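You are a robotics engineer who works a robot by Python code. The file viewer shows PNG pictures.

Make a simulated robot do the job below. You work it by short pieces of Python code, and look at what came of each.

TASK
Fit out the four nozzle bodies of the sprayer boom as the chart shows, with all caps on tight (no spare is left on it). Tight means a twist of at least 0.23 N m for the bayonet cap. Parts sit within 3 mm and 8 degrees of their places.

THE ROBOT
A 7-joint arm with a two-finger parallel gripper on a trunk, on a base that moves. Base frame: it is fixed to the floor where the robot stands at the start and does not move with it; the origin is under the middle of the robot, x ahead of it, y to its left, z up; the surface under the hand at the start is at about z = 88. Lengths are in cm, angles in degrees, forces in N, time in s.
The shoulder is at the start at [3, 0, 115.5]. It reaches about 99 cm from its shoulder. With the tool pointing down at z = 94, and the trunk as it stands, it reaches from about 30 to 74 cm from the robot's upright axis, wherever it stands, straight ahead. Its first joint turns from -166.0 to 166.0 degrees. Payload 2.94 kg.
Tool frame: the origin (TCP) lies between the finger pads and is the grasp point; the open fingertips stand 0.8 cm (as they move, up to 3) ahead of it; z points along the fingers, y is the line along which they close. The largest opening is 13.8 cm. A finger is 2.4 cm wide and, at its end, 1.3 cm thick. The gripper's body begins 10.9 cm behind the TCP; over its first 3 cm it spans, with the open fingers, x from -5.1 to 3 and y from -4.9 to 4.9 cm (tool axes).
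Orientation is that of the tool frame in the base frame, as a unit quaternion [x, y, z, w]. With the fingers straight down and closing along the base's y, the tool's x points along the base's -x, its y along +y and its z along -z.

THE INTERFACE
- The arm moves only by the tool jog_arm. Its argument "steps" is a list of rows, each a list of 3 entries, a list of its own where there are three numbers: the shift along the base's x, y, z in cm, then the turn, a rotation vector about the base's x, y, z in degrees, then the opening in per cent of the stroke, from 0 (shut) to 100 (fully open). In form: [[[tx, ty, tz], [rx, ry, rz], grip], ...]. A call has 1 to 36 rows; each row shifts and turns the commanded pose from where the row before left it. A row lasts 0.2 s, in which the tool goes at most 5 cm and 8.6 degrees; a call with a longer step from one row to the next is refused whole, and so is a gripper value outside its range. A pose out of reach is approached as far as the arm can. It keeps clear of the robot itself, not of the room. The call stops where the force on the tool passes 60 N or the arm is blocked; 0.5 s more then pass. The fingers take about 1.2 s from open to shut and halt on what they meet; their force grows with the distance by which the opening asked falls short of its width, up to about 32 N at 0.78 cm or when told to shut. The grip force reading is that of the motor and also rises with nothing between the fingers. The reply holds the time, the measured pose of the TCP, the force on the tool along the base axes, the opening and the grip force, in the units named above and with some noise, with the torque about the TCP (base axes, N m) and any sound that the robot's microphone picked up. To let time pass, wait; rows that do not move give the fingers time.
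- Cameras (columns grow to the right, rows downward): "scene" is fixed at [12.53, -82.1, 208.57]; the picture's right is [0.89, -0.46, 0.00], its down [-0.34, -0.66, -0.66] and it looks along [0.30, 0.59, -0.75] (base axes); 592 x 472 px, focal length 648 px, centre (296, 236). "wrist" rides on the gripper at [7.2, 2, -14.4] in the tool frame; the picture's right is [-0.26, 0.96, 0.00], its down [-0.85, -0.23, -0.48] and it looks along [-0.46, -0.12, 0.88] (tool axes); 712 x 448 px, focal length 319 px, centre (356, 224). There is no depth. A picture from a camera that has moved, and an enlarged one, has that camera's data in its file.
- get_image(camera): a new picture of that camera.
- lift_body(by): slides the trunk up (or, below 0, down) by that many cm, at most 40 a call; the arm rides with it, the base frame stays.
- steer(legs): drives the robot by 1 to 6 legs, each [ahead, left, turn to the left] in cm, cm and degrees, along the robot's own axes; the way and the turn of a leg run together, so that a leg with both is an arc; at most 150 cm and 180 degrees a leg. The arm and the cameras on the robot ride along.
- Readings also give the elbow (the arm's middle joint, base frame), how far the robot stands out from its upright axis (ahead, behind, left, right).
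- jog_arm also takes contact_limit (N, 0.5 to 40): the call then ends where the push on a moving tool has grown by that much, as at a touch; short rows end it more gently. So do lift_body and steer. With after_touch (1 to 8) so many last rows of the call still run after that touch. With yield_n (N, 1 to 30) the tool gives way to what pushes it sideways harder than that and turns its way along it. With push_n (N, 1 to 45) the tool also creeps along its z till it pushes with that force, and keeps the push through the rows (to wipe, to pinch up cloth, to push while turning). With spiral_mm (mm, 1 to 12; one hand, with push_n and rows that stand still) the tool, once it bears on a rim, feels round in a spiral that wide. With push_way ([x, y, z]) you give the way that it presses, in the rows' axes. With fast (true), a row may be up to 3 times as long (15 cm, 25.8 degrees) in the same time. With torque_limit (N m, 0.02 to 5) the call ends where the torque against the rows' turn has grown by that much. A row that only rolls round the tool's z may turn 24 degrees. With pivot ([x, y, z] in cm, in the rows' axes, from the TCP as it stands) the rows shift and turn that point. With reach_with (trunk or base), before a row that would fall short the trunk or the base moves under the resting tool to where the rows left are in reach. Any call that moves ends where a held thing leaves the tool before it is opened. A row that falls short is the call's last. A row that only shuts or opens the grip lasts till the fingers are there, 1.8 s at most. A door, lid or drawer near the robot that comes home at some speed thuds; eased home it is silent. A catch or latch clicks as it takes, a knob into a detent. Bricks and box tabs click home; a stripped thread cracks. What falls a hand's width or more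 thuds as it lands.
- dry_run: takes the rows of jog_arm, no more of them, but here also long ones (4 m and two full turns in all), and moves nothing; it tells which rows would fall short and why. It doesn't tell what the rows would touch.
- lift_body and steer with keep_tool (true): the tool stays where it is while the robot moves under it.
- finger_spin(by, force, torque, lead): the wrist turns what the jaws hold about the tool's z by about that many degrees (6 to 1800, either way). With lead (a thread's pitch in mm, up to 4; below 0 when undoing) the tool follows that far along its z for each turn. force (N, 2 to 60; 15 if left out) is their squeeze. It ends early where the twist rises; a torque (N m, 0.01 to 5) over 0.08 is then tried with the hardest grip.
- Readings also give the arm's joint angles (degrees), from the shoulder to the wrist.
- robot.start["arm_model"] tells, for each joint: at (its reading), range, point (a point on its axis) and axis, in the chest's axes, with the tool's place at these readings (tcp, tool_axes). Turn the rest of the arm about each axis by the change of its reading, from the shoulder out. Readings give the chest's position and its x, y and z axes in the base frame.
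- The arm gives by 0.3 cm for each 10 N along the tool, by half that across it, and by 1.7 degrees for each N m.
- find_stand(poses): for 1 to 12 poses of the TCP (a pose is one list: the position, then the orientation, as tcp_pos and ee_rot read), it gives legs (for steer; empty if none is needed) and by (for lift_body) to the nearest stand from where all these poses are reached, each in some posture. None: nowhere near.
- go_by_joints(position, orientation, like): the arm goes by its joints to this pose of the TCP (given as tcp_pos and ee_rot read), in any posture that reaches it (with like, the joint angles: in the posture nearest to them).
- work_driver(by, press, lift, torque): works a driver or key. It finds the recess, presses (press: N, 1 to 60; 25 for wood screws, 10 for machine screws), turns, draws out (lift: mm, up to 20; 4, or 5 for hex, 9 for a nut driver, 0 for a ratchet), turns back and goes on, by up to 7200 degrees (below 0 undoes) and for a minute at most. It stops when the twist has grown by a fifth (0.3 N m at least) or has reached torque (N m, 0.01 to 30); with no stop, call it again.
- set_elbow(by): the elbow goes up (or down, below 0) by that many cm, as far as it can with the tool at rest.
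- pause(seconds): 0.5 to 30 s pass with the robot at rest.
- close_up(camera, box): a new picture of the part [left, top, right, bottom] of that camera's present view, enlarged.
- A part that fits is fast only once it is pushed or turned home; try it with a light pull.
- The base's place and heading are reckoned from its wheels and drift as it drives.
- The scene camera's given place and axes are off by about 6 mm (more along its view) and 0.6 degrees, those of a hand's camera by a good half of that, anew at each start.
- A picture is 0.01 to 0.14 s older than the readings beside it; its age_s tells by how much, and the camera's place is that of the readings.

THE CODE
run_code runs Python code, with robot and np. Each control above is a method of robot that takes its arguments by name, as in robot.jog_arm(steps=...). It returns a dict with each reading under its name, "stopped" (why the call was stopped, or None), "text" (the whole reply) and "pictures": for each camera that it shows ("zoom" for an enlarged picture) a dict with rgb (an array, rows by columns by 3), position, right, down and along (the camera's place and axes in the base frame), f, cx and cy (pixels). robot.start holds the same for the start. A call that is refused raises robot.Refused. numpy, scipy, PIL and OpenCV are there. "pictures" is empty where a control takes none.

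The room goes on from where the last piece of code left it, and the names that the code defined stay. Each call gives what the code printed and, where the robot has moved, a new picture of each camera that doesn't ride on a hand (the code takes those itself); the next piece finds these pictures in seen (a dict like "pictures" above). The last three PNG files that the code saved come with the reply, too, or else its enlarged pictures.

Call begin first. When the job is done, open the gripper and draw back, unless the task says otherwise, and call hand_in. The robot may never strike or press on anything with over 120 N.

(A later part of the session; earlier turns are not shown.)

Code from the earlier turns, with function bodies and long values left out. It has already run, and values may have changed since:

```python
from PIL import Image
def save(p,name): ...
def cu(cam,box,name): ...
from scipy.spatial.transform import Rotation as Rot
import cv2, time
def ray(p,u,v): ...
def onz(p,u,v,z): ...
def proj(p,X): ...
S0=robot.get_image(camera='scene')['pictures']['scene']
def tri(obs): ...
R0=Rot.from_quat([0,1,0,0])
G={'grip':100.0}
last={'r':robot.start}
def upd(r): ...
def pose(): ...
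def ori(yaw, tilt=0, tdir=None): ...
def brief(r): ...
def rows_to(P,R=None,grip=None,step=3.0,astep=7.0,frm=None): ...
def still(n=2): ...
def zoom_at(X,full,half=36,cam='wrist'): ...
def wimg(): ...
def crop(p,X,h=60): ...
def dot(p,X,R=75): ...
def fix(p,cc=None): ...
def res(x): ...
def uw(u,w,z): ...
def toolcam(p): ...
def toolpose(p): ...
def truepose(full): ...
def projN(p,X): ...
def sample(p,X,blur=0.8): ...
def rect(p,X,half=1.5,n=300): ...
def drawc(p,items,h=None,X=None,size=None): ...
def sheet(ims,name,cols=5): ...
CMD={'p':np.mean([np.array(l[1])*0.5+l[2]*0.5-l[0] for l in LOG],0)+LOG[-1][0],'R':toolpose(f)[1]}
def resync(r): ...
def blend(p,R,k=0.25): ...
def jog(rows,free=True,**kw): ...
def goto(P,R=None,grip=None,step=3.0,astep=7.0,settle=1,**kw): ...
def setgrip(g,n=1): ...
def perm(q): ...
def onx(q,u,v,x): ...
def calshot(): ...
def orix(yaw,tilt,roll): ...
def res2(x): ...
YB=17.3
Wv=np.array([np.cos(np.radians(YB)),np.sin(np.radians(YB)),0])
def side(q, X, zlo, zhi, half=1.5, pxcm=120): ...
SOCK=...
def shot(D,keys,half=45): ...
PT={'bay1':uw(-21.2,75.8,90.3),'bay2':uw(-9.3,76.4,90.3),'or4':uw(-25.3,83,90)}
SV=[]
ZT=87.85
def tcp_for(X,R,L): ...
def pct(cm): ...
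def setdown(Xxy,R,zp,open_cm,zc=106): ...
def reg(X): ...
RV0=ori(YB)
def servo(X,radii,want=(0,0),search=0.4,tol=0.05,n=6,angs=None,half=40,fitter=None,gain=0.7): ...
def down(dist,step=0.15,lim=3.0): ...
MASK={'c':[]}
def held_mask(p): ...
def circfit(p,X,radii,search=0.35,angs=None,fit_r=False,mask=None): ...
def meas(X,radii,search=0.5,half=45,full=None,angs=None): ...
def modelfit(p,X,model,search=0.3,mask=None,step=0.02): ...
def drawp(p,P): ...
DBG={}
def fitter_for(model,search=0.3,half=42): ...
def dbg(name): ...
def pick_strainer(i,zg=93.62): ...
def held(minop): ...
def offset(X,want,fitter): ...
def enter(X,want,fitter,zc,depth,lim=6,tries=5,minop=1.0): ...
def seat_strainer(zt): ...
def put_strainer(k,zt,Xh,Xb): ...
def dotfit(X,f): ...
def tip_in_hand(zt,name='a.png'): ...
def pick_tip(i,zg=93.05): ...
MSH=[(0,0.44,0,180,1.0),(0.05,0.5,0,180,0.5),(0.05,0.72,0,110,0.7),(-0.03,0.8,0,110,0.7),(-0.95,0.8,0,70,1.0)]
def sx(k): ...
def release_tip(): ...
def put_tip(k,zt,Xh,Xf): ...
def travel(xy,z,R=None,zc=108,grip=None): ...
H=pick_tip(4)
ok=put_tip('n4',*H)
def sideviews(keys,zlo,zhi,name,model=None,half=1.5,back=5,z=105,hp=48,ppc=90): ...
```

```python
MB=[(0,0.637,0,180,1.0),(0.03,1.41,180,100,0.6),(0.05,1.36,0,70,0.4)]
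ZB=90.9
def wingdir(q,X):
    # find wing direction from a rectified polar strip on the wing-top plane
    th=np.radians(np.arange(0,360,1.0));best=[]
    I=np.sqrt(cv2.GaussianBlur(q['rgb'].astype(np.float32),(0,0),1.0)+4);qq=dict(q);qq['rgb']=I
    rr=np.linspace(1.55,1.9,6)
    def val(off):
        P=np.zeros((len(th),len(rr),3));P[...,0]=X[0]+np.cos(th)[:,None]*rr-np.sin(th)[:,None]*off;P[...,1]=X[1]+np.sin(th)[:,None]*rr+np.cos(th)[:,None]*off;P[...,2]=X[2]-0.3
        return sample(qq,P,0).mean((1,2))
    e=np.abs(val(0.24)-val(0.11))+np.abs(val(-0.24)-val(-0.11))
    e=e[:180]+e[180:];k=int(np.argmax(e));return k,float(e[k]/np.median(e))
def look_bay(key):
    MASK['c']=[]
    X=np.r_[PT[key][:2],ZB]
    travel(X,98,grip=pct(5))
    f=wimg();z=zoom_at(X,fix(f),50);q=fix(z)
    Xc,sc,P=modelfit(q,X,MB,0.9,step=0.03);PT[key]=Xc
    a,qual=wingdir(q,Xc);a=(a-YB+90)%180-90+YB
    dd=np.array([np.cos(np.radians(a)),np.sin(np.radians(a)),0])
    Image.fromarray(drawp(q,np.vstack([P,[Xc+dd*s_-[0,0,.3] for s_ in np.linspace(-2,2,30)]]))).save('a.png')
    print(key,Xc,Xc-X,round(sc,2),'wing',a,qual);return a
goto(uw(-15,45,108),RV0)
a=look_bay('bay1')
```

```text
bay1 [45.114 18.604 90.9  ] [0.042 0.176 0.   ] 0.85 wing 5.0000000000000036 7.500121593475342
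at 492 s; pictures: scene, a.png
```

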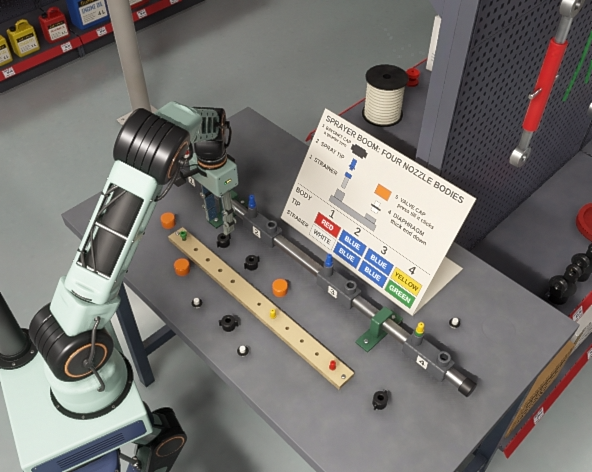

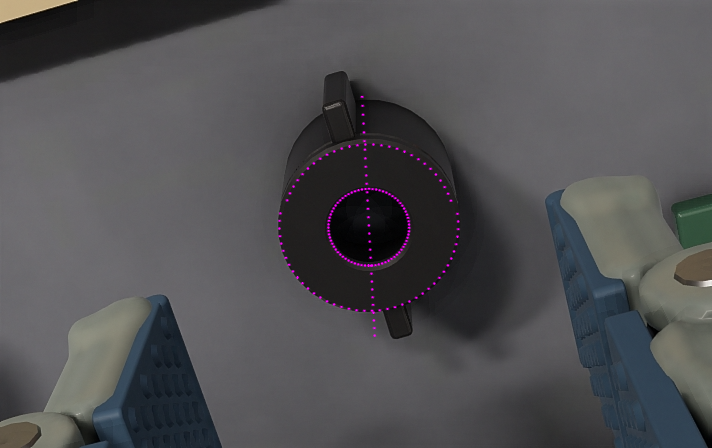

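```python
def wingdir(q,X):
    th=np.radians(np.arange(0,360,1.0))
    I=np.sqrt(cv2.GaussianBlur(q['rgb'].astype(np.float32),(0,0),1.0)+4);qq=dict(q);qq['rgb']=I
    rr=np.linspace(1.65,1.9,6)
    def val(off):
        P=np.zeros((len(th),len(rr),3));P[...,0]=X[0]+np.cos(th)[:,None]*rr-np.sin(th)[:,None]*off;P[...,1]=X[1]+np.sin(th)[:,None]*rr+np.cos(th)[:,None]*off;P[...,2]=X[2]-0.3
        return sample(qq,P,0).mean((1,2))
    e=val(0.3)+val(-0.3)-val(0.08)-val(-0.08)
    e=e[:180]+e[180:];k=int(np.argmax(e));return k,float(e[k])
def bay_in_hand(zt,name='a.png'):
    z2=cu('wrist',[290,140,430,250],name);qt=toolcam(z2)
    Xh,sc,P=modelfit(qt,[0,0,zt],[(0,0.637,0,180,1.0),(-0.05,1.36,0,70,0.4),(-0.03,1.41,180,60,0.5)],0.3)
    Xf,sf_,P2=modelfit(qt,[0,0,zt+3.0],[(0,1.43,0,55,1.0)],0.2)
    Image.fromarray(drawp(qt,np.vstack([P,P2]))).save(name)
    return Xh,Xf,sc,sf_
def pick_bay(key,a,zg=91.9):
    X=PT[key];R=ori(a);ft=fitter_for(MB,0.35,50)
    goto(np.r_[X[:2],95],R,settle=2,grip=pct(4.6))
    servo(X,None,tol=0.12,fitter=ft)
    r=goto(np.r_[CMD['p'][:2],zg],R,step=0.7,settle=2,contact_limit=5);assert not r['stopped']
    Xc,d,q=servo(X,None,tol=0.07,fitter=ft)
    zt=(last['r']['tcp_pos'][2]+toolpose(wimg())[0][2]+CMD['p'][2])/3-ZB
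    setgrip(pct(3.3));r=setgrip(pct(1.9),2);brief(r);held(2.7)
    r=goto(CMD['p']+[0,0,4],step=1);held(2.7)
    Xh,Xf,sc,sf_=bay_in_hand(zt);print('held',Xh,Xf,sc,sf_)
    MASK['c']=[[((Xh[0],Xh[1],zt+3.05),1.5),((Xh[0],Xh[1],zt),1.5)],[((Xh[0]+1.8,Xh[1],zt+2.4),0.4),((Xh[0]+1.8,Xh[1],zt),0.4),((Xh[0],Xh[1],zt+2.4),0.4)]]
    return zt,Xh,Xf
q=fix(zoom_at(PT['bay1'],fix(wimg()),50));print(wingdir(q,PT['bay1']))
H=pick_bay('bay1',17)
```

```text
(20, 5.070054531097412)
 servo (0.11 -0.25|0.81) (-0.00 0.01|0.82)
 servo (-0.21 0.10|0.74) (-0.14 0.03|0.72) (-0.00 -0.05|0.75)
t 497.7 p [44.89, 18.63, 91.87] rv [ 0.1 -0.1 16.8] F [0.8, 0.6, 0.3] T [-0.03, 0.02, -0.03] op 2.97 gf 30.3 stop None {}
held [-0.012  0.068  0.933] [-0.224 -0.016  3.933] 0.9022757948314734 0.5944937594452797
at 499 s; pictures: scene, a.png
```

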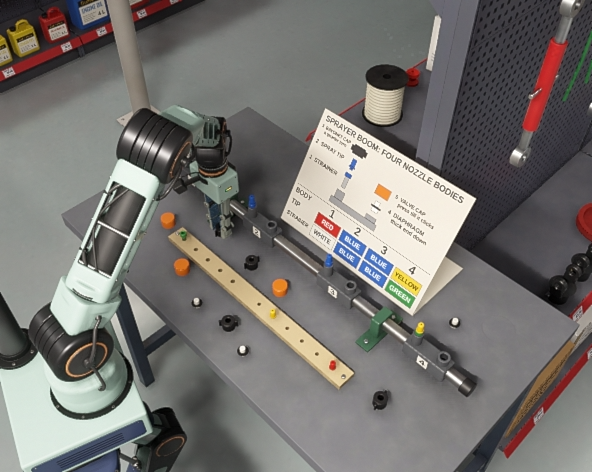

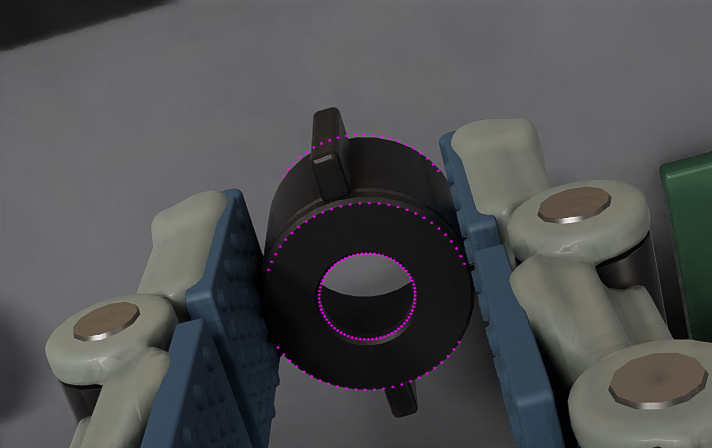

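```python
for nm,qq,X0 in (('b1 far',fix(SV[0]['z']['bay1']),[66.35,42.86]),('b1 near',fix(SV[1]['z']['bay1']),[66.35,42.86]),('b2',fix(SV[1]['z']['bay2']),[70.6,31.7]),('top view',q,PT['bay1'][:2])):
    Xb,sb,P=modelfit(qq,np.r_[X0,ZT],[(0,1.43,0,70,1.0)],1.0)
    out=[]
    for zz in (90.3,90.5,90.7,90.9):
        Xt,st,P2=modelfit(qq,np.r_[X0,zz],[(0,0.637,0,180,1.0)],1.0);out.append(np.round((Xt-Xb)[:2],2))
    print(nm,Xb,round(sb,2),out)
qq=fix(SV[1]['z']['bay2'])
Image.fromarray(side(qq,np.r_[Xb[:2]*0+[70.75,31.6],0],84.5,93,2.5,80)).save('a.png')
```

```text
b1 far [66.878 43.116 87.85 ] 0.9 [array([-0.02, -0.02]), array([-0.17, -0.07]), array([-0.31, -0.13]), array([-0.46, -0.18])]
b1 near [66.762 43.024 87.85 ] 0.82 [array([-0.03,  0.02]), array([-0.14, -0.04]), array([-0.25, -0.1 ]), array([-0.36, -0.15])]
b2 [71.168 31.456 87.85 ] 0.8 [array([-0.02,  0.04]), array([-0.18,  0.1 ]), array([-0.33,  0.17]), array([-0.49,  0.24])]
top view [45.314 18.62  87.85 ] 0.86 [array([-0.02,  0.  ]), array([-0.06,  0.  ]), array([-0.13, -0.  ]), array([-0.2 , -0.01])]
at 499 s; pictures: a.png
```

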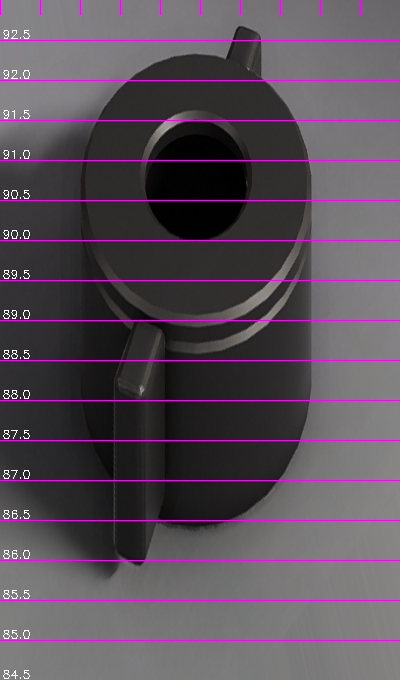

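```python
ZB=90.28;HBAY=2.43
MB=[(0,0.66,0,180,1.0),(0.0,1.46,180,100,0.6),(0.05,1.41,0,70,0.4),(-HBAY,1.47,0,60,0.7)]
def bay_in_hand(zt,name='a.png'):
    z2=cu('wrist',[290,140,430,250],name);qt=toolcam(z2)
    Xh,sc,P=modelfit(qt,[0,0,zt],[(0,0.66,0,180,1.0),(-0.05,1.41,0,70,0.4),(0.0,1.46,180,60,0.5)],0.4)
    Xf,sf_,P2=modelfit(qt,[Xh[0],Xh[1],zt+HBAY],[(0,1.47,0,55,1.0)],0.2)
    Image.fromarray(drawp(qt,np.vstack([P,P2]))).save(name)
    return Xh,Xf,sc,sf_
print(bay_in_hand(91.83-ZB))
goto(np.r_[CMD['p'][:2],92.6],step=1.5)
r=down(1.2,0.1,2.5);brief(r)
setgrip(pct(4.6),2);MASK['c']=[]
PT['bay1']=np.array([45.31,18.62,ZB])
def pick_bay(key,a,zg=91.45):
    X=PT[key];R=ori(a);ft=fitter_for(MB,0.35,55)
    goto(np.r_[X[:2],94.5],R,settle=2,grip=pct(4.6))
    servo(X,None,tol=0.12,fitter=ft)
    r=goto(np.r_[CMD['p'][:2],zg],R,step=0.7,settle=2,contact_limit=5);assert not r['stopped']
    Xc,d,q=servo(X,None,tol=0.06,fitter=ft);dbg('b.png')
    zt=(last['r']['tcp_pos'][2]+toolpose(wimg())[0][2]+CMD['p'][2])/3-ZB
    setgrip(pct(3.3));r=setgrip(pct(1.9),2);brief(r);held(2.7)
    r=goto(CMD['p']+[0,0,4],step=1);held(2.7)
    Xh,Xf,sc,sf_=bay_in_hand(zt);print('held',Xh,Xf,sc,sf_)
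    MASK['c']=[[((Xh[0],Xh[1],zt+HBAY+.05),1.53),((Xh[0],Xh[1],zt),1.53)],[((Xh[0]+1.85,Xh[1],zt+2.3),0.45),((Xh[0]+1.85,Xh[1],zt),0.45),((Xh[0],Xh[1],zt+2.3),0.45)]]
    return zt,Xh,Xf
H=pick_bay('bay1',17)
```

```text
(array([-0.312,  0.   ,  1.55 ]), array([-0.328,  0.   ,  3.98 ]), 0.8969972011116228, 0.9554429764311043)
STOPPED stopped in row 11: the force on the tool changed by as much as was asked; the commanded pose now lies on the row's line, as far along as the tool got
t 502.7 p [45.16, 18.5, 91.84] rv [ 0.1 -0.1 16.8] F [-0.4, 0.0, -0.1] T [0.0, -0.01, -0.01] op 2.97 gf 30.0 stop stopped in row 11: the force on the tool changed by as much as was asked; the commanded pose now lies on the row's line, as far along as the tool got {}
 servo (0.31 0.13|0.82) (0.02 -0.10|0.84)
 servo (-0.10 -0.08|0.75) (-0.01 -0.05|0.78)
t 508.6 p [45.21, 18.58, 91.53] rv [-0.1  0.  17.5] F [0.6, 0.7, 0.5] T [0.01, -0.03, -0.03] op 2.96 gf 31.6 stop None {}
held [-0.088 -0.008  1.188] [-0.088 -0.004  3.618] 0.8713772758292572 0.954756572071529
at 510 s; pictures: scene, b.png, a.png
```

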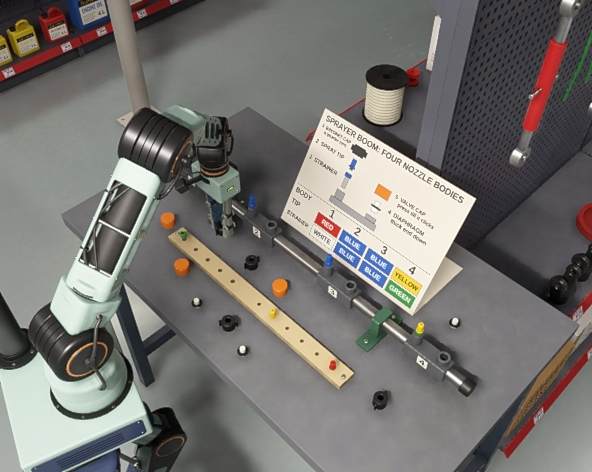

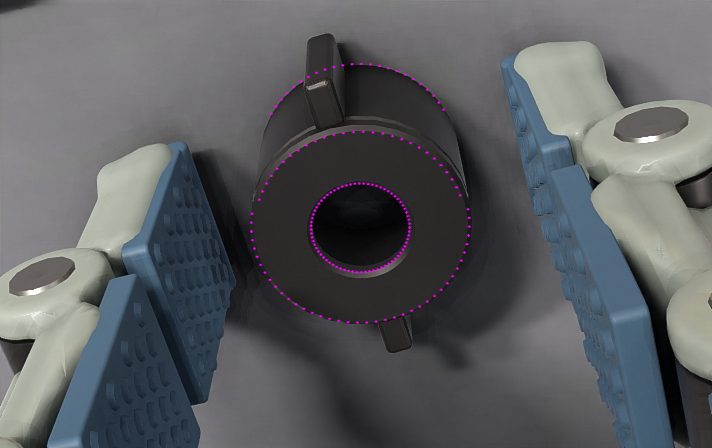

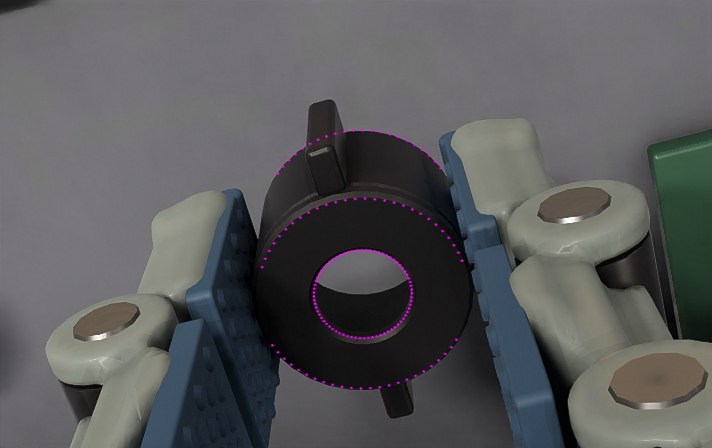

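```python
MV=[(0,0.84,0,180,1.0),(0.04,0.9,180,90,0.5),(0.04,1.24,0,90,0.6),(-0.02,1.3,0,180,0.6)]
MSTUB=[(0.05,1.04,0,80,1.0),(-0.01,1.1,0,80,1.0),(-3.13,1.1,0,70,0.7)]
def via_valve(i):
    def ft(X,f):
        Xv=SOCK['v%d'%i];z=zoom_at(Xv,fix(f),42);q=fix(z)
        Xc,sc,P=modelfit(q,Xv,MV,0.35,held_mask(z));DBG['im']=drawp(q,P)
        return Xc+SOCK['n%d'%i]-Xv,sc,q
    return ft
zt,Xh,Xf=H;want=tuple((Xh[:2]+Xf[:2])/2);RS0=ori(YB+35)
travel(SOCK['n1'],105.6,RS0,zc=108.5);held(2.7)
servo(SOCK['n1'],None,want,tol=0.07,n=4,fitter=via_valve(1));dbg('a.png')
print(offset(SOCK['n1'],want,fitter_for(MSTUB,0.3)));dbg('b.png')
save(wimg(),'c.png');brief(last['r'])
```

```text
servo (-0.24 -0.18|0.77) (0.05 -0.03|0.76)
(array([ 0.056, -0.014,  0.   ]), 0.5617575596559822, array([ 45.903,  42.508, 105.57 ]))
t 514.5 p [45.66, 42.44, 105.42] rv [ 0.  -0.3 52.2] F [0.8, 0.5, -0.7] T [-0.03, 0.0, 0.0] op 2.96 gf 31.2 stop None {}
at 515 s; pictures: scene, a.png, b.png, c.png
```

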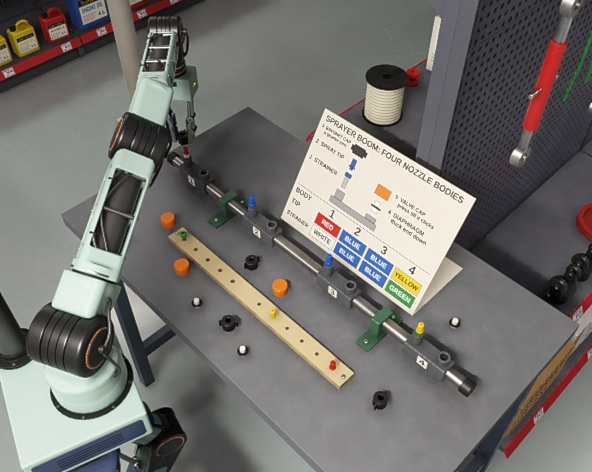

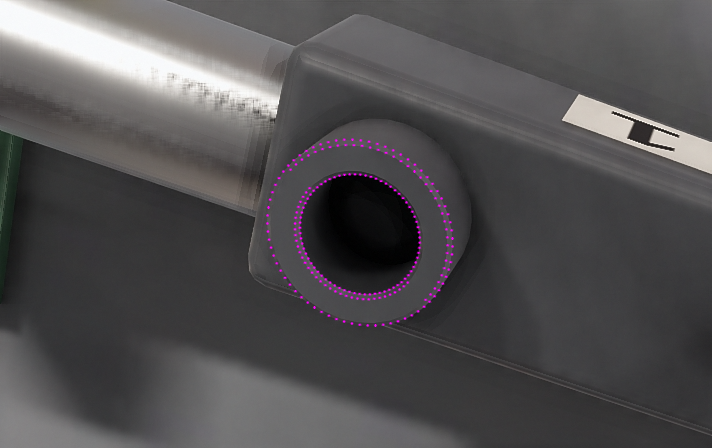

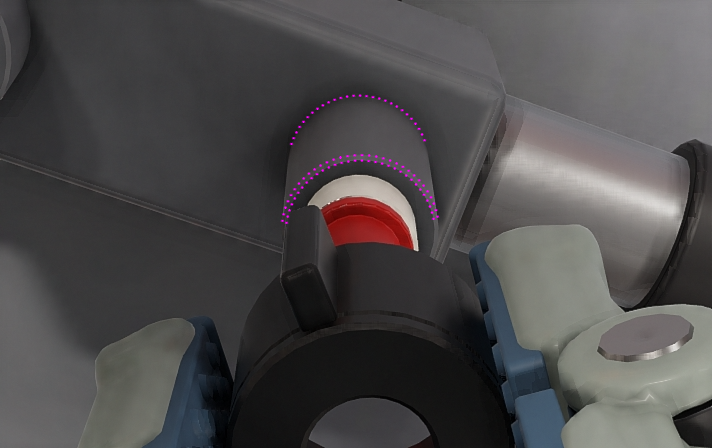

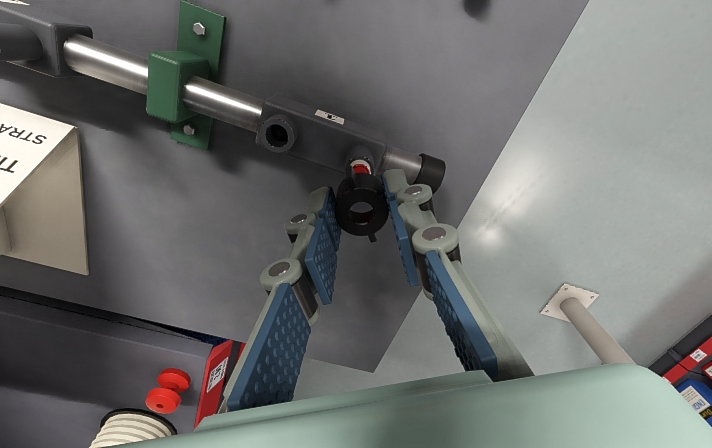

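```python
r=down(CMD['p'][2]-102.4,0.25,3);brief(r)
servo(SOCK['n1'],None,want,tol=0.05,n=4,fitter=via_valve(1))
BB=[290,140,430,250]
cu('wrist',BB,'a.png')
r=down(CMD['p'][2]-101.3,0.1,3);brief(r)
print(offset(SOCK['n1'],want,via_valve(1)))
cu('wrist',BB,'b.png')
```

```text
t 517.6 p [45.76, 42.43, 102.45] rv [-0.1 -0.1 52.2] F [0.1, -0.8, -0.6] T [0.0, -0.02, -0.01] op 2.96 gf 30.8 stop None {}
 servo (0.18 0.01|0.73) (0.00 -0.01|0.70)
t 520.7 p [45.8, 42.27, 101.38] rv [-0.1 -0.1 52.2] F [-1.1, 0.6, -0.3] T [0.0, -0.01, -0.03] op 2.96 gf 32.2 stop None {}
(array([0.025, 0.054, 0.   ]), 0.7244208804368107, array([ 45.835,  42.396, 101.43 ]))
at 521 s; pictures: scene, a.png, b.png
```

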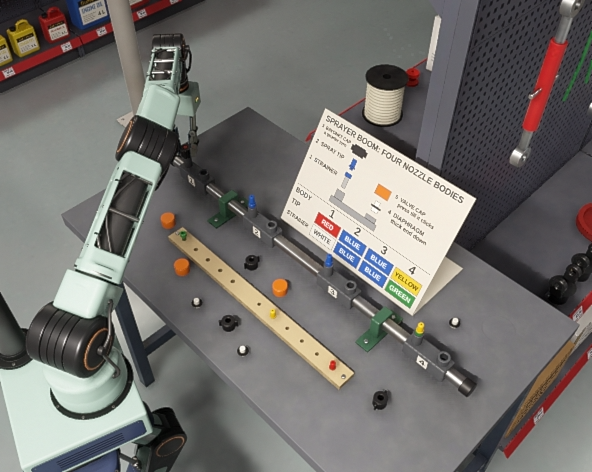

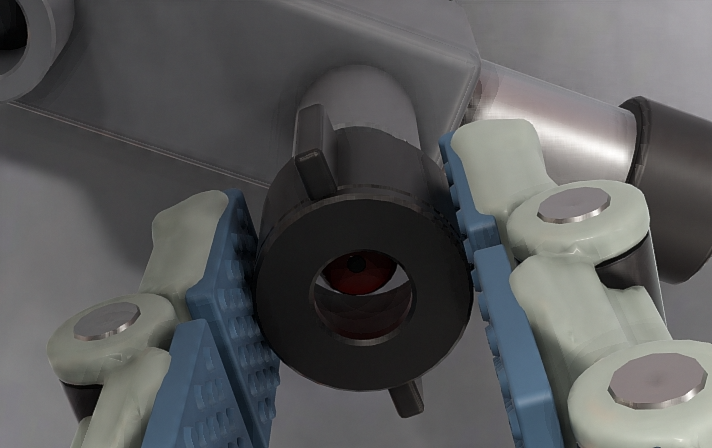

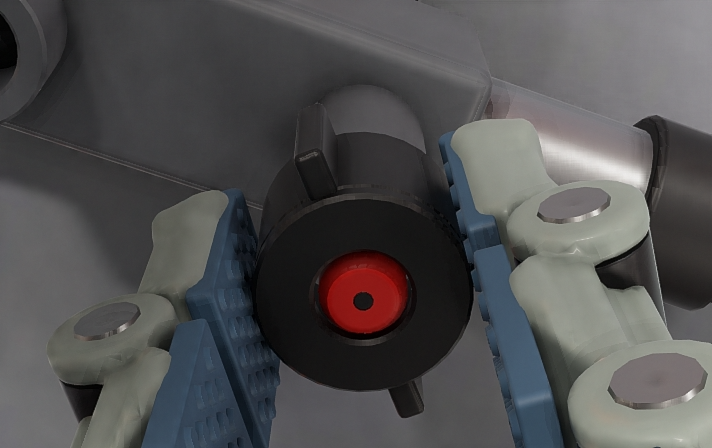

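```python
r=down(1.8,0.08,5);brief(r);print(r['text'])
r=upd(robot.pause(seconds=0.6));brief(r)
print(offset(SOCK['n1'],want,via_valve(1)))
cu('wrist',BB,'a.png')
u,v=proj(S0,CMD['p']-[0,0,3]);cu('scene',[int(u-30),int(v-24),int(u+30),int(v+24)],'c.png')
```

```text
STOPPED stopped in row 16: the force on the tool changed by as much as was asked; the commanded pose now lies on the row's line, as far along as the tool got
t 524.5 p [45.83, 42.42, 100.17] rv [ 0.  -0.3 52.2] F [2.1, 3.2, 0.5] T [0.06, -0.02, -0.01] op 2.96 gf 31.4 stop stopped in row 16: the force on the tool changed by as much as was asked; the commanded pose now lies on the row's line, as far along as the tool got {}
time_s: 524.5
tcp_pos: [45.83, 42.42, 100.17]
ee_rot: [-0.44, 0.898, 0.001, 0.002]
contact_force: [2.1, 3.2, 0.5]
wrist_torque: [0.06, -0.02, -0.01]
opening: 2.96
grip_force: 31.4
joint angles: [-40.5, 61.5, 38.1, 45.9, -33.5, 80.4, 15.2]
elbow: [30.57, 10.88, 130.45]
joints allow a turn about the tool's z of: [170.0, -190.0]
trunk travel left (down, up): [-37.5, 7.8]
robot x, y, heading: [3.98, -12.5, 0.0]
stands out: [47.6, 28.3, 59.9, 28.3]
chest position: [4.06, -12.23, 115.52]
chest axes: [[1.0, 0.003, -0.0002], [-0.003, 1.0, -0.0003], [0.0002, 0.0003, 1.0]]
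stopped in row 16: the force on the tool changed by as much as was asked; the commanded pose now lies on the row's line, as far along as the tool got
t 525.1 p [45.82, 42.41, 100.17] rv [-0.  -0.4 52.2] F [3.9, 3.5, 1.2] T [0.05, -0.03, 0.01] op 2.96 gf 31.5 stop None {}
(array([-0.047, -0.042,  0.   ]), 0.7138413166544479, array([ 45.964,  42.392, 100.146]))
at 525 s; pictures: scene, a.png, c.png
```

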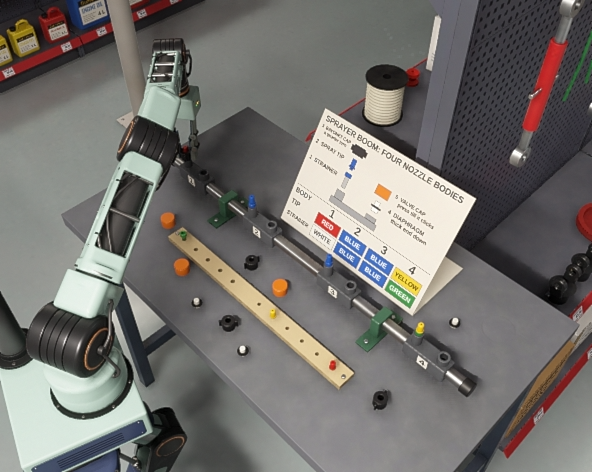

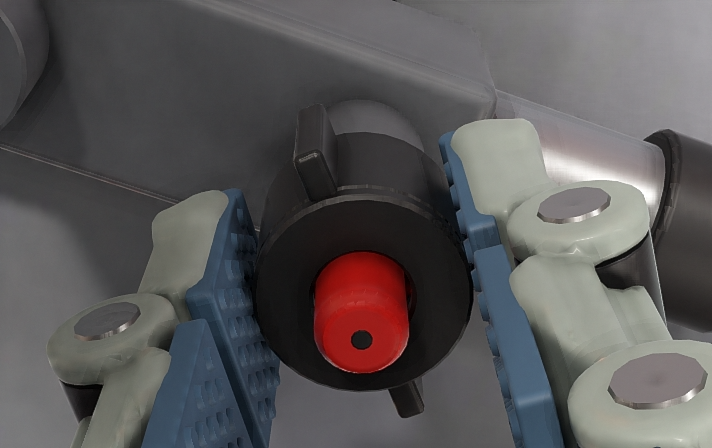

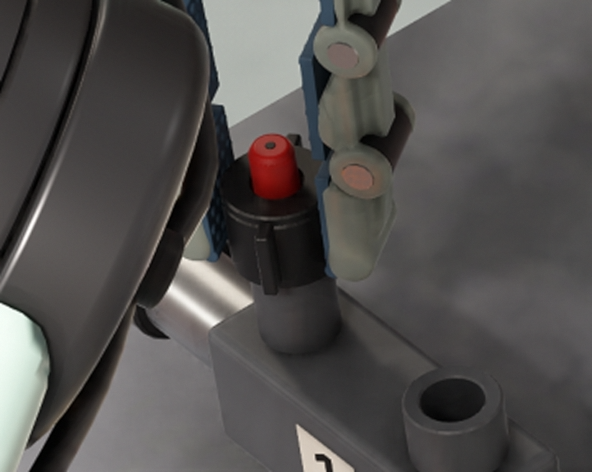

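```python
def feel(n=4):
    F=[];T=[]
    for i in range(n):
        r=upd(robot.pause(seconds=0.5));F.append(r.get('mean force',r['contact_force']));T.append(r['wrist_torque'])
        if 'sound' in r['text'] or 'click' in r['text'] or 'crack' in r['text']: print(r['text'])
    return np.mean(F,0),np.mean(T,0)
def yaw_now(): return (Rot.from_quat(last['r']['ee_rot'])*R0.inv()).as_euler('xyz',degrees=True)[2]
def extra(r):
    known=('time_s','tcp_pos','ee_rot','contact_force','mean force','wrist_torque','opening','grip_force','joint angles','elbow','joints allow','trunk travel','robot x','stands out','chest ')
    ex=[l for l in r['text'].split('\n') if not l.startswith(known)]
    if ex: print('   >>',ex)
def turn_rows(deg,n,want,dz=0.0,shift=(0,0)):
    rows=[];R=CMD['R'];w3=np.array([want[0],want[1],0])
    for i in range(n):
        dR=Rot.from_euler('z',deg/n,degrees=True);R2=dR*R
        d=R.apply(w3)-R2.apply(w3)+np.array([shift[0],shift[1],dz])/n
        rows.append([list(map(float,d)),[0,0,float(deg/n)],G['grip']]);R=R2
    return rows
print(feel())
r=jog([[[0.04,0.04,-0.1],[0,0,0],G['grip']]],free=False);extra(r);print(r['tcp_pos'],feel(2))
for k in range(6):
    r=jog(turn_rows(-10,4,want),free=False,torque_limit=0.2);extra(r)
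    F,T=feel(3);print(round(yaw_now(),1),r['tcp_pos'],F,T)
    if r['stopped'] or abs(T[2])>0.12: break
cu('wrist',BB,'a.png')
```

```text
(array([4.205, 3.897, 0.66 ]), array([ 0.152, -0.048, -0.013]))
[45.83, 42.42, 100.18] (array([1.94, 2.25, 0.51]), array([ 0.18 ,  0.055, -0.005]))
42.2 [45.84, 42.42, 100.16] [3.42  2.59  0.933] [ 0.117 -0.01   0.04 ]
32.2 [45.82, 42.43, 100.13] [3.177 2.383 1.91 ] [0.137 0.013 0.053]
22.3 [45.88, 42.52, 100.1] [ 2.36  -0.763  2.11 ] [ 0.027 -0.053 -0.01 ]
12.4 [45.88, 42.52, 100.08] [2.947 1.563 2.127] [ 0.06  -0.02   0.023]
2.3 [45.89, 42.53, 100.06] [ 0.03  -0.57  -0.187] [ 0.243  0.027 -0.01 ]
-7.5 [45.97, 42.44, 100.02] [1.197 2.703 0.113] [-0.067 -0.03  -0.013]
at 544 s; pictures: scene, a.png
```

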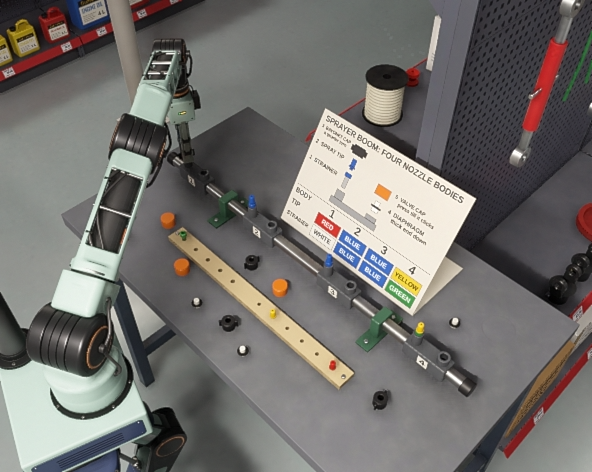

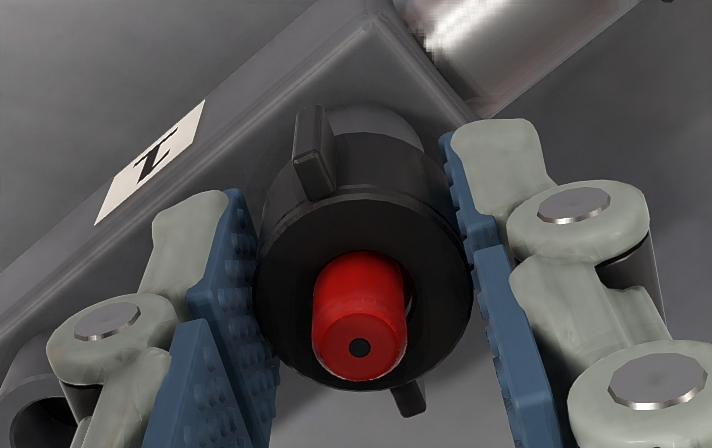

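```python
for k in range(14):
    r=jog(turn_rows(-4,3,want,dz=-0.01),free=False,torque_limit=0.2);extra(r)
    F,T=feel(3);print(round(yaw_now(),1),r['tcp_pos'],F,T)
    if r['stopped'] or abs(T[2])>0.1: break
cu('wrist',BB,'a.png')
```

```text
-11.7 [45.96, 42.45, 100.01] [ 1.403  3.187 -1.413] [-0.053 -0.02   0.02 ]
-15.5 [45.96, 42.46, 100.0] [ 1.563  3.293 -1.33 ] [-0.067 -0.033  0.07 ]
-19.8 [45.96, 42.47, 99.99] [ 2.243  2.927 -1.183] [-0.037 -0.027  0.067]
-23.5 [45.96, 42.46, 99.98] [ 1.62   2.653 -1.103] [-0.003 -0.007  0.137]
at 553 s; pictures: scene, a.png
```

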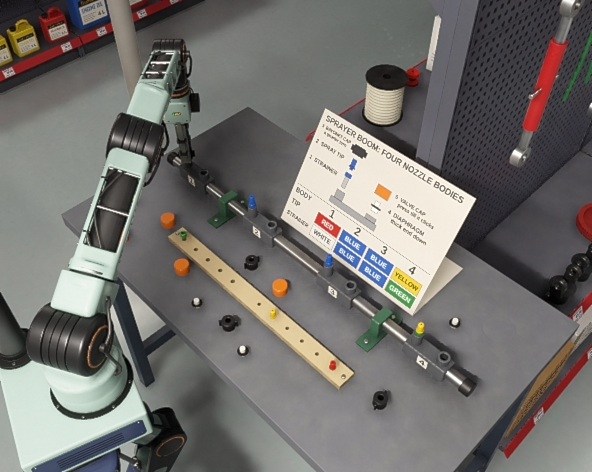

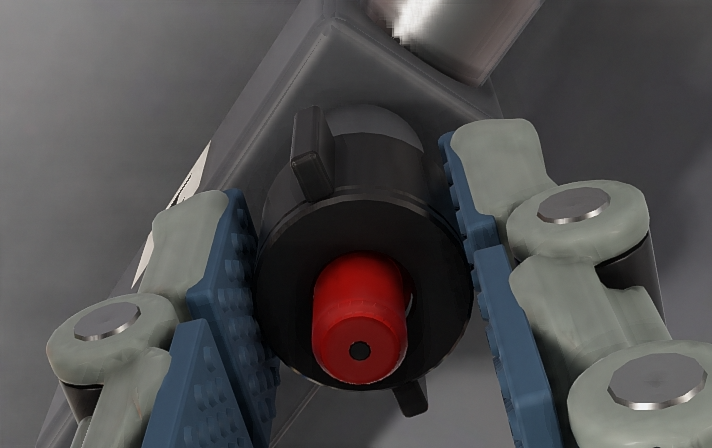

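```python
for k in range(16):
    r=jog(turn_rows(-2,2,want,dz=-0.004),free=False);extra(r)
    F,T=feel(4);print(round(yaw_now(),1),r['tcp_pos'],r['wrist_torque'][2],F,T)
    if r['stopped'] or abs(T[2])>0.31: break
cu('wrist',BB,'a.png')
```

```text
-25.5 [45.96, 42.47, 99.98] 0.16 [ 1.993  3.042 -1.077] [-0.015  0.013  0.162]
-27.3 [45.96, 42.47, 99.98] 0.17 [ 2.103  2.888 -1.24 ] [ 0.008 -0.007  0.17 ]
-29.4 [45.97, 42.47, 99.99] 0.19 [1.182 3.105 0.177] [-0.025 -0.01   0.213]
-31.2 [45.97, 42.46, 99.98] 0.27 [ 1.083  3.46  -1.357] [ 0.033 -0.022  0.172]
-33.5 [45.97, 42.48, 99.98] 0.24 [ 1.008  1.82  -2.192] [ 0.105 -0.035  0.182]
-35.4 [45.97, 42.47, 99.98] 0.26 [ 1.177  2.162 -2.257] [ 0.108 -0.057  0.18 ]
-37.4 [45.96, 42.48, 99.98] 0.24 [ 1.44   2.94  -0.475] [-0.025  0.003  0.222]
-39.4 [45.95, 42.48, 99.97] 0.25 [ 1.805  3.43  -2.06 ] [ 0.005 -0.023  0.188]
-41.5 [45.96, 42.49, 99.97] 0.26 [ 0.54   3.422 -0.505] [ 0.03  -0.01   0.255]
-43.1 [45.85, 42.53, 100.09] 0.36 [ 0.217  2.88  -0.323] [ 0.095 -0.01   0.287]
-45.2 [45.82, 42.56, 100.09] 0.42 [ 1.785  6.025 -0.683] [0.028 0.095 0.333]
at 583 s; pictures: scene, a.png
```

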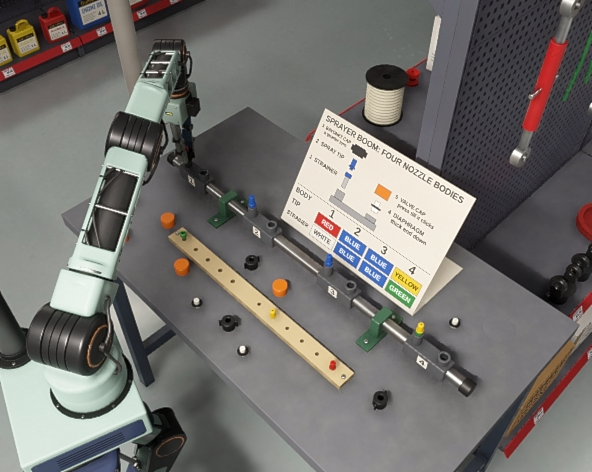

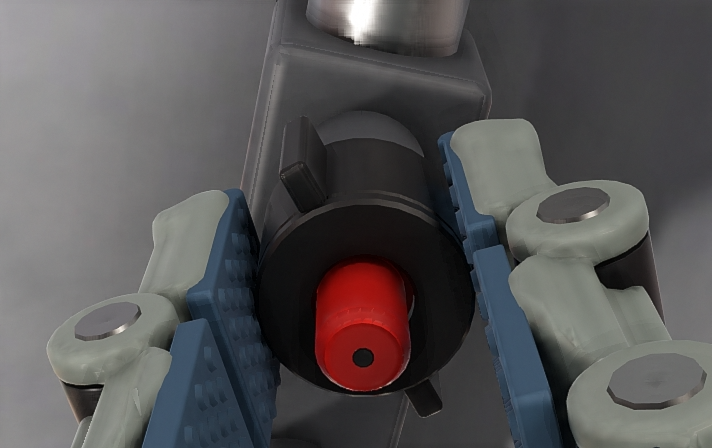

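```python
def release_bay(k):
    r=setgrip(pct(4.6),2);extra(r);MASK['c']=[]
    r=goto(CMD['p']+[0,0,2.5],step=0.8,contact_limit=5);assert not r['stopped']
    r=goto(CMD['p']+[0,0,3.0],step=1.5)
    z=cu('wrist',[290,120,430,230],'c.png');return z
resync(last['r'])
release_bay('n1')
goto(np.r_[CMD['p'][:2],108.5])
def look_bay(key,R=None):
    MASK['c']=[]
    X=np.r_[PT[key][:2],ZB]
    travel(X,98,R,grip=pct(5),zc=108.5)
    f=wimg();z=zoom_at(X,fix(f),55);q=fix(z)
    Xc,sc,P=modelfit(q,X,MB,1.1,step=0.03);PT[key]=Xc
    a,qual=wingdir(q,Xc);a=(a-YB+90)%180-90+YB
    dd=np.array([np.cos(np.radians(a)),np.sin(np.radians(a)),0])
    Image.fromarray(drawp(q,np.vstack([P,[Xc+dd*s_-[0,0,.3] for s_ in np.linspace(-2,2,30)]]))).save('a.png')
    print(key,Xc,Xc-X,round(sc,2),'wing',a,qual);return a
a=look_bay('bay2')
```

```text
bay2 [48.594  9.146 90.28 ] [0.524 0.258 0.   ] 0.93 wing 11.000000000000004 5.203681945800781
at 591 s; pictures: scene, c.png, a.png
```

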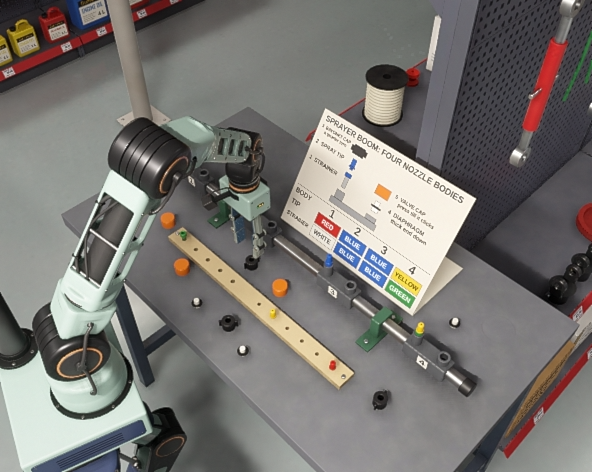

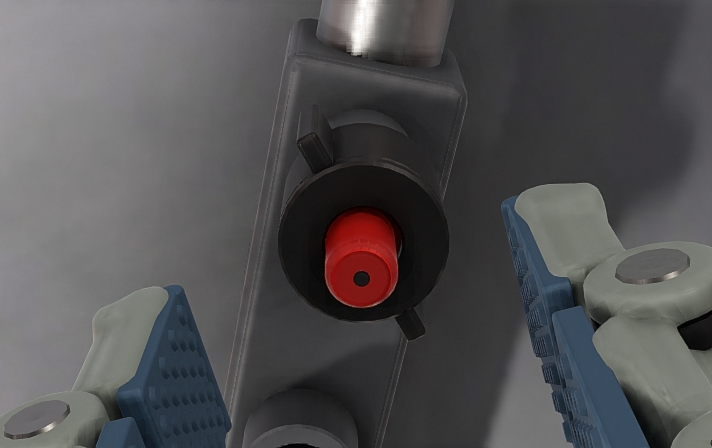

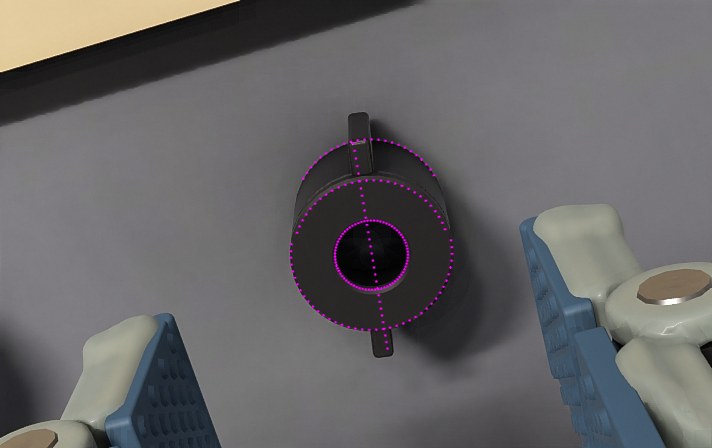

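```python
def set_bay(i,zt,Xh,Xf):
    k='n%d'%i;want=tuple((Xh[:2]+Xf[:2])/2);dz=zt-1.188
    travel(SOCK[k],105.4+dz,RS0,zc=108.5);held(2.7)
    servo(SOCK[k],None,want,tol=0.08,n=4,fitter=via_valve(i))
    d2,sc,p=offset(SOCK[k],want,fitter_for(MSTUB,0.3));print('  stub check',d2[:2],round(sc,2));assert np.linalg.norm(d2)<0.2
    r=down(CMD['p'][2]-(102.4+dz),0.25,3);assert not r['stopped']
    servo(SOCK[k],None,want,tol=0.05,n=4,fitter=via_valve(i))
    r=down(CMD['p'][2]-(101.3+dz),0.1,3);brief(r)
    d,sc,p=offset(SOCK[k],want,via_valve(i));print('  off',d[:2]);cu('wrist',BB,'b.png')
    assert not r['stopped']
    if np.linalg.norm(d)>0.08: jog([[list(map(float,d*0.6)),[0,0,0],G['grip']]])
    r=down(1.8,0.08,5);brief(r);extra(r)
    print('  rest height vs cap 1',r['tcp_pos'][2]-dz-100.17,feel(2));cu('wrist',BB,'c.png')
    return want,r['tcp_pos'][2]-dz-100.17
H=pick_bay('bay2',a)
want,hh=set_bay(2,*H)
```

```text
servo (-0.08 -0.12|0.84) (-0.10 0.03|0.82)
 servo (-0.04 0.08|0.79) (-0.01 0.10|0.77) (0.01 0.09|0.80) (-0.02 -0.02|0.78)
t 597.1 p [48.53, 9.1, 91.33] rv [ 0.1  0.2 10.8] F [0.3, 0.7, -0.9] T [0.0, 0.0, 0.04] op 2.96 gf 29.4 stop None {}
held [ 0.032 -0.004  1.09 ] [ 0.02  -0.024  3.52 ] 0.8605534060961995 0.9559774567493441
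 servo (0.08 0.11|0.85) (0.01 -0.03|0.84)
  stub check [ 0.02  -0.019] 0.59
 servo (-0.21 -0.09|0.84) (0.02 -0.06|0.84) (0.05 -0.09|0.84) (-0.04 0.02|0.81)
t 610.2 p [53.33, 18.62, 101.16] rv [ 0.3  0.  52.5] F [-0.3, -0.3, -1.1] T [0.03, 0.0, 0.02] op 2.96 gf 29.2 stop None {}
  off [0.042 0.074]
STOPPED stopped in row 9: the force on the tool changed by as much as was asked; the commanded pose now lies on the row's line, as far along as the tool got
t 613.0 p [53.24, 18.7, 100.77] rv [ 0.1 -0.1 52.5] F [0.2, -0.4, 0.4] T [0.04, -0.03, 0.01] op 2.96 gf 29.9 stop stopped in row 9: the force on the tool changed by as much as was asked; the commanded pose now lies on the row's line, as far along as the tool got {}
   >> ["stopped in row 9: the force on the tool changed by as much as was asked; the commanded pose now lies on the row's line, as far along as the tool got"]
  rest height vs cap 1 0.6976366301698249 (array([0.205, 0.065, 0.355]), array([0.015, 0.   , 0.   ]))
at 614 s; pictures: scene, a.png, b.png, c.png
```

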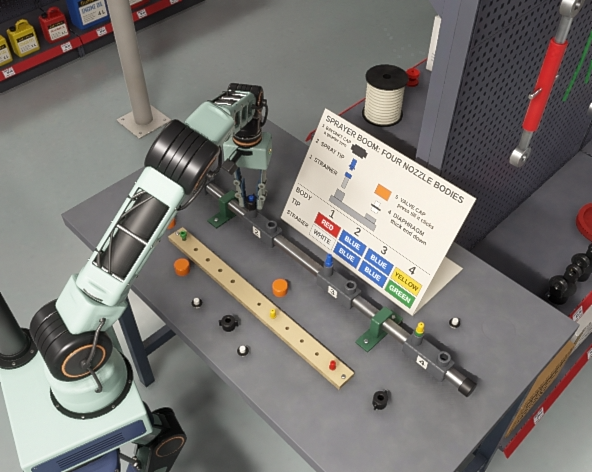

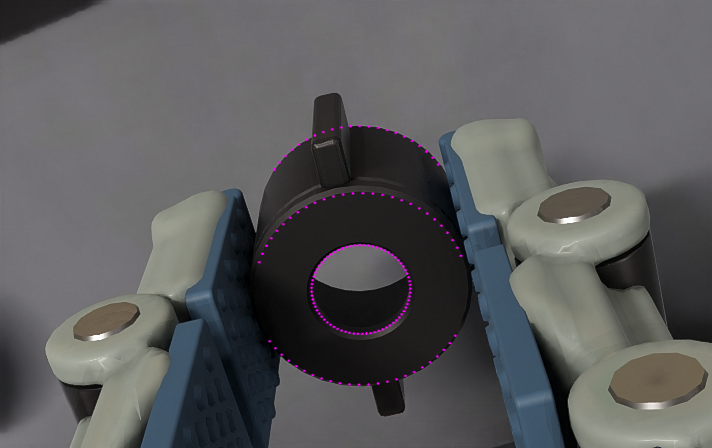

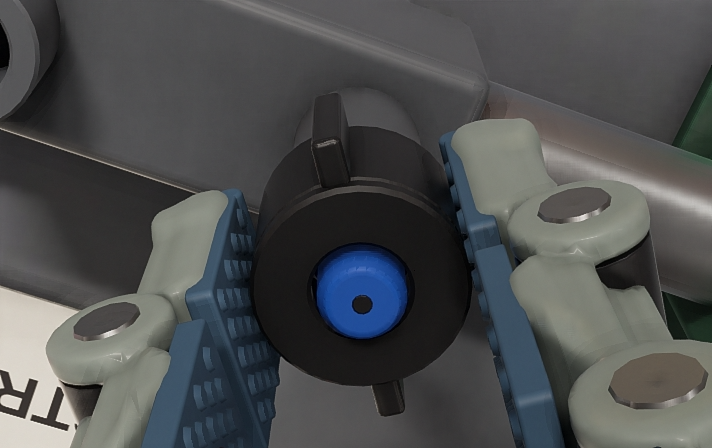

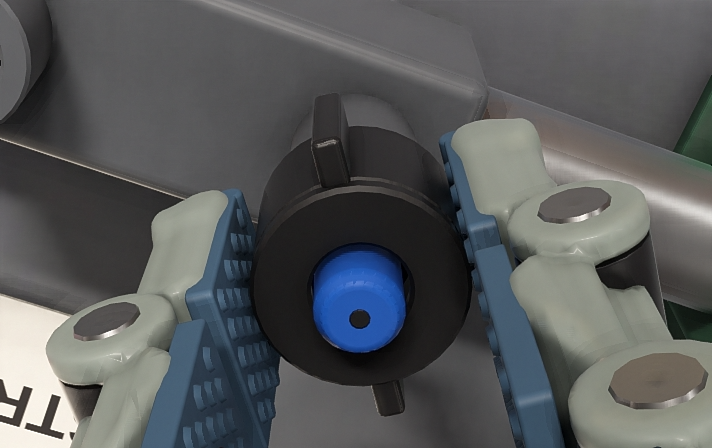

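```python
def bay_retry(i,want,zt,tries=4):
    k='n%d'%i;dz=zt-1.188
    for t in range(tries):
        d,sc,p=offset(SOCK[k],want,via_valve(i));print('  off',d[:2],round(sc,2),p[2])
        g=G['grip'];jog([[[0,0,0.3],[0,0,0],g],[list(map(float,d*0.9)),[0,0,0],g],[[0,0,0],[0,0,0],g]])
        d,sc,p=offset(SOCK[k],want,via_valve(i));print('  now',d[:2],round(sc,2),p[2])
        if np.linalg.norm(d)>0.07: jog([[list(map(float,d*0.6)),[0,0,0],g]])
        r=down(CMD['p'][2]-(99.6+dz),0.08,5);hh=r['tcp_pos'][2]-dz-100.17
        print('  rest',round(hh,2),r['contact_force'])
        if hh<0.25: break
    print(feel(2));cu('wrist',BB,'c.png');return hh
hh=bay_retry(2,want,H[0])
```

```text
off [0.117 0.028] 0.85 100.7529397179564
  now [-0.108 -0.007] 0.85 100.99770916555131
STOPPED stopped in row 14: the force on the tool changed by as much as was asked; the commanded pose now lies on the row's line, as far along as the tool got
  rest 0.15 [2.9, -1.8, 1.5]
(array([ 2.375, -1.395,  0.46 ]), array([ 0.  , -0.01,  0.04]))
at 620 s; pictures: scene, c.png
```

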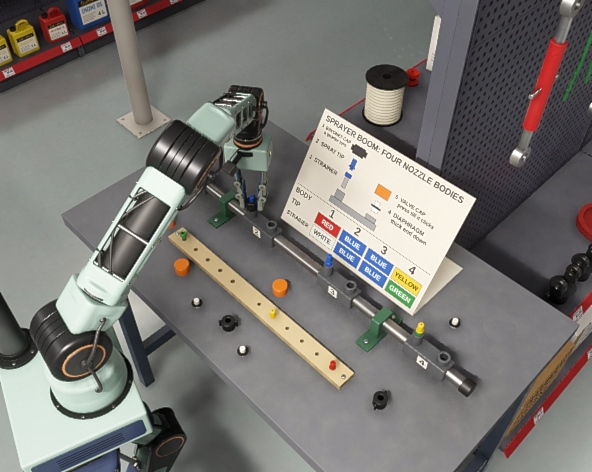

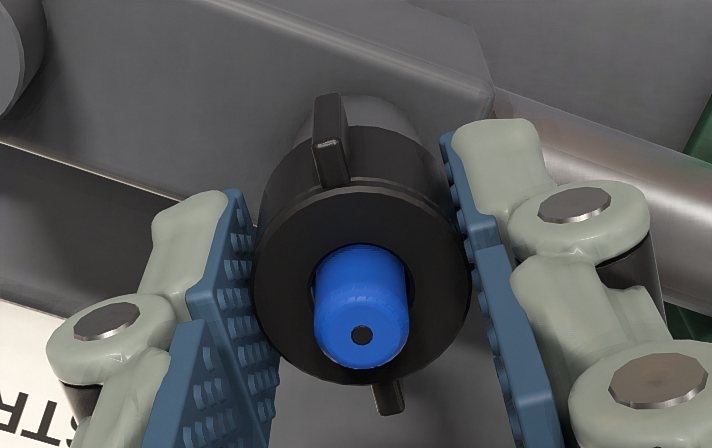

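```python
def wing_in_hand(zt):
    z2=robot.close_up(camera='wrist',box=BB)['pictures']['zoom'];qt=toolcam(z2)
    Xh,sc,P=modelfit(qt,[0,0,zt],[(-0.05,1.41,0,70,0.6),(0.0,1.46,180,60,1.0)],0.4)
    a,_=wingdir(qt,Xh+[0,0,0.6]);return (a+90)%180-90
def tighten(want,zt,target=0.31):
    y0=yaw_now();w0=wing_in_hand(zt)
    F,T=feel(2)
    jog([[[float(F[0]*0.012),float(F[1]*0.012),-0.1],[0,0,0],G['grip']]],free=False)
    for k in range(40):
        turned=y0-yaw_now()
        st=15 if turned<44 else (6 if turned<68 and T[2]<0.1 else (3 if T[2]<0.17 else 2))
        sh=np.clip(F[:2]*0.008,-0.04,0.04) if np.hypot(*F[:2])>3 else (0,0)
        r=jog(turn_rows(-st,max(2,int(st/2.5)),want,dz=-0.0025*st if F[2]<4 else 0,shift=sh),free=False,**({'torque_limit':0.25} if st>3 else {}));extra(r)
        F,T=feel(2 if turned<60 else 4)
        print('  %.1f'%(y0-yaw_now()),r['tcp_pos'][2],'Tz now',r['wrist_torque'][2],'mean %.3f'%T[2],F.round(1),'slip',wing_in_hand(zt)-w0)
        if T[2]>target: return True
        if y0-yaw_now()>125: return False
    return False
ok=tighten(want,H[0]);print(ok);cu('wrist',BB,'a.png')
```

```text
15.1 100.19 Tz now 0.05 mean 0.050 [0.9 0.1 2.6] slip -5
  30.0 100.25 Tz now 0.01 mean 0.020 [0.8 0.2 3.3] slip -5
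  45.0 100.21 Tz now 0.02 mean 0.040 [-0.4 -1.2  4.7] slip 0
  51.2 100.17 Tz now 0.02 mean 0.025 [ 0.1 -1.1  4.1] slip 0
  57.2 100.16 Tz now 0.05 mean 0.035 [0.7 0.1 4.8] slip 0
  63.3 100.14 Tz now 0.04 mean 0.040 [-0.4 -1.1  4.7] slip 0
  69.1 100.12 Tz now 0.11 mean 0.043 [-0.4 -1.4  5.1] slip 0
  72.3 100.08 Tz now 0.14 mean 0.068 [0.9 0.2 4.8] slip 0
  75.1 100.07 Tz now 0.13 mean 0.120 [0.5 0.9 3.2] slip 0
  78.0 100.07 Tz now 0.2 mean 0.130 [1.2 0.4 3.1] slip 0
  81.1 100.07 Tz now 0.22 mean 0.148 [0.9 0.3 3.5] slip 0
  83.8 100.07 Tz now 0.25 mean 0.198 [ 2.2 -0.1  3.2] slip 0
  85.8 100.06 Tz now 0.21 mean 0.188 [ 0.  -1.4  3.3] slip -1
  87.8 100.05 Tz now 0.24 mean 0.142 [1.2 0.  3. ] slip -1
  90.8 100.05 Tz now 0.27 mean 0.228 [0.4 0.3 0.1] slip -2
  92.8 100.03 Tz now 0.33 mean 0.292 [0.3 0.3 2.6] slip -3
  94.9 100.03 Tz now 0.28 mean 0.268 [-1.3 -2.6 -0.2] slip -5
  97.5 99.87 Tz now 0.26 mean 0.210 [-1.3 -2.2 -0.1] slip -7
  99.0 99.87 Tz now 0.27 mean 0.240 [-1.1 -2.8  0.1] slip -9
  101.0 99.87 Tz now 0.34 mean 0.242 [-1.8 -2.5 -0.3] slip -12
  103.1 99.87 Tz now 0.3 mean 0.250 [0.2 0.3 0.2] slip -14
  105.0 99.93 Tz now 0.36 mean 0.335 [-2.3  1.5  2.2] slip -19
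True
at 677 s; pictures: scene, a.png
```

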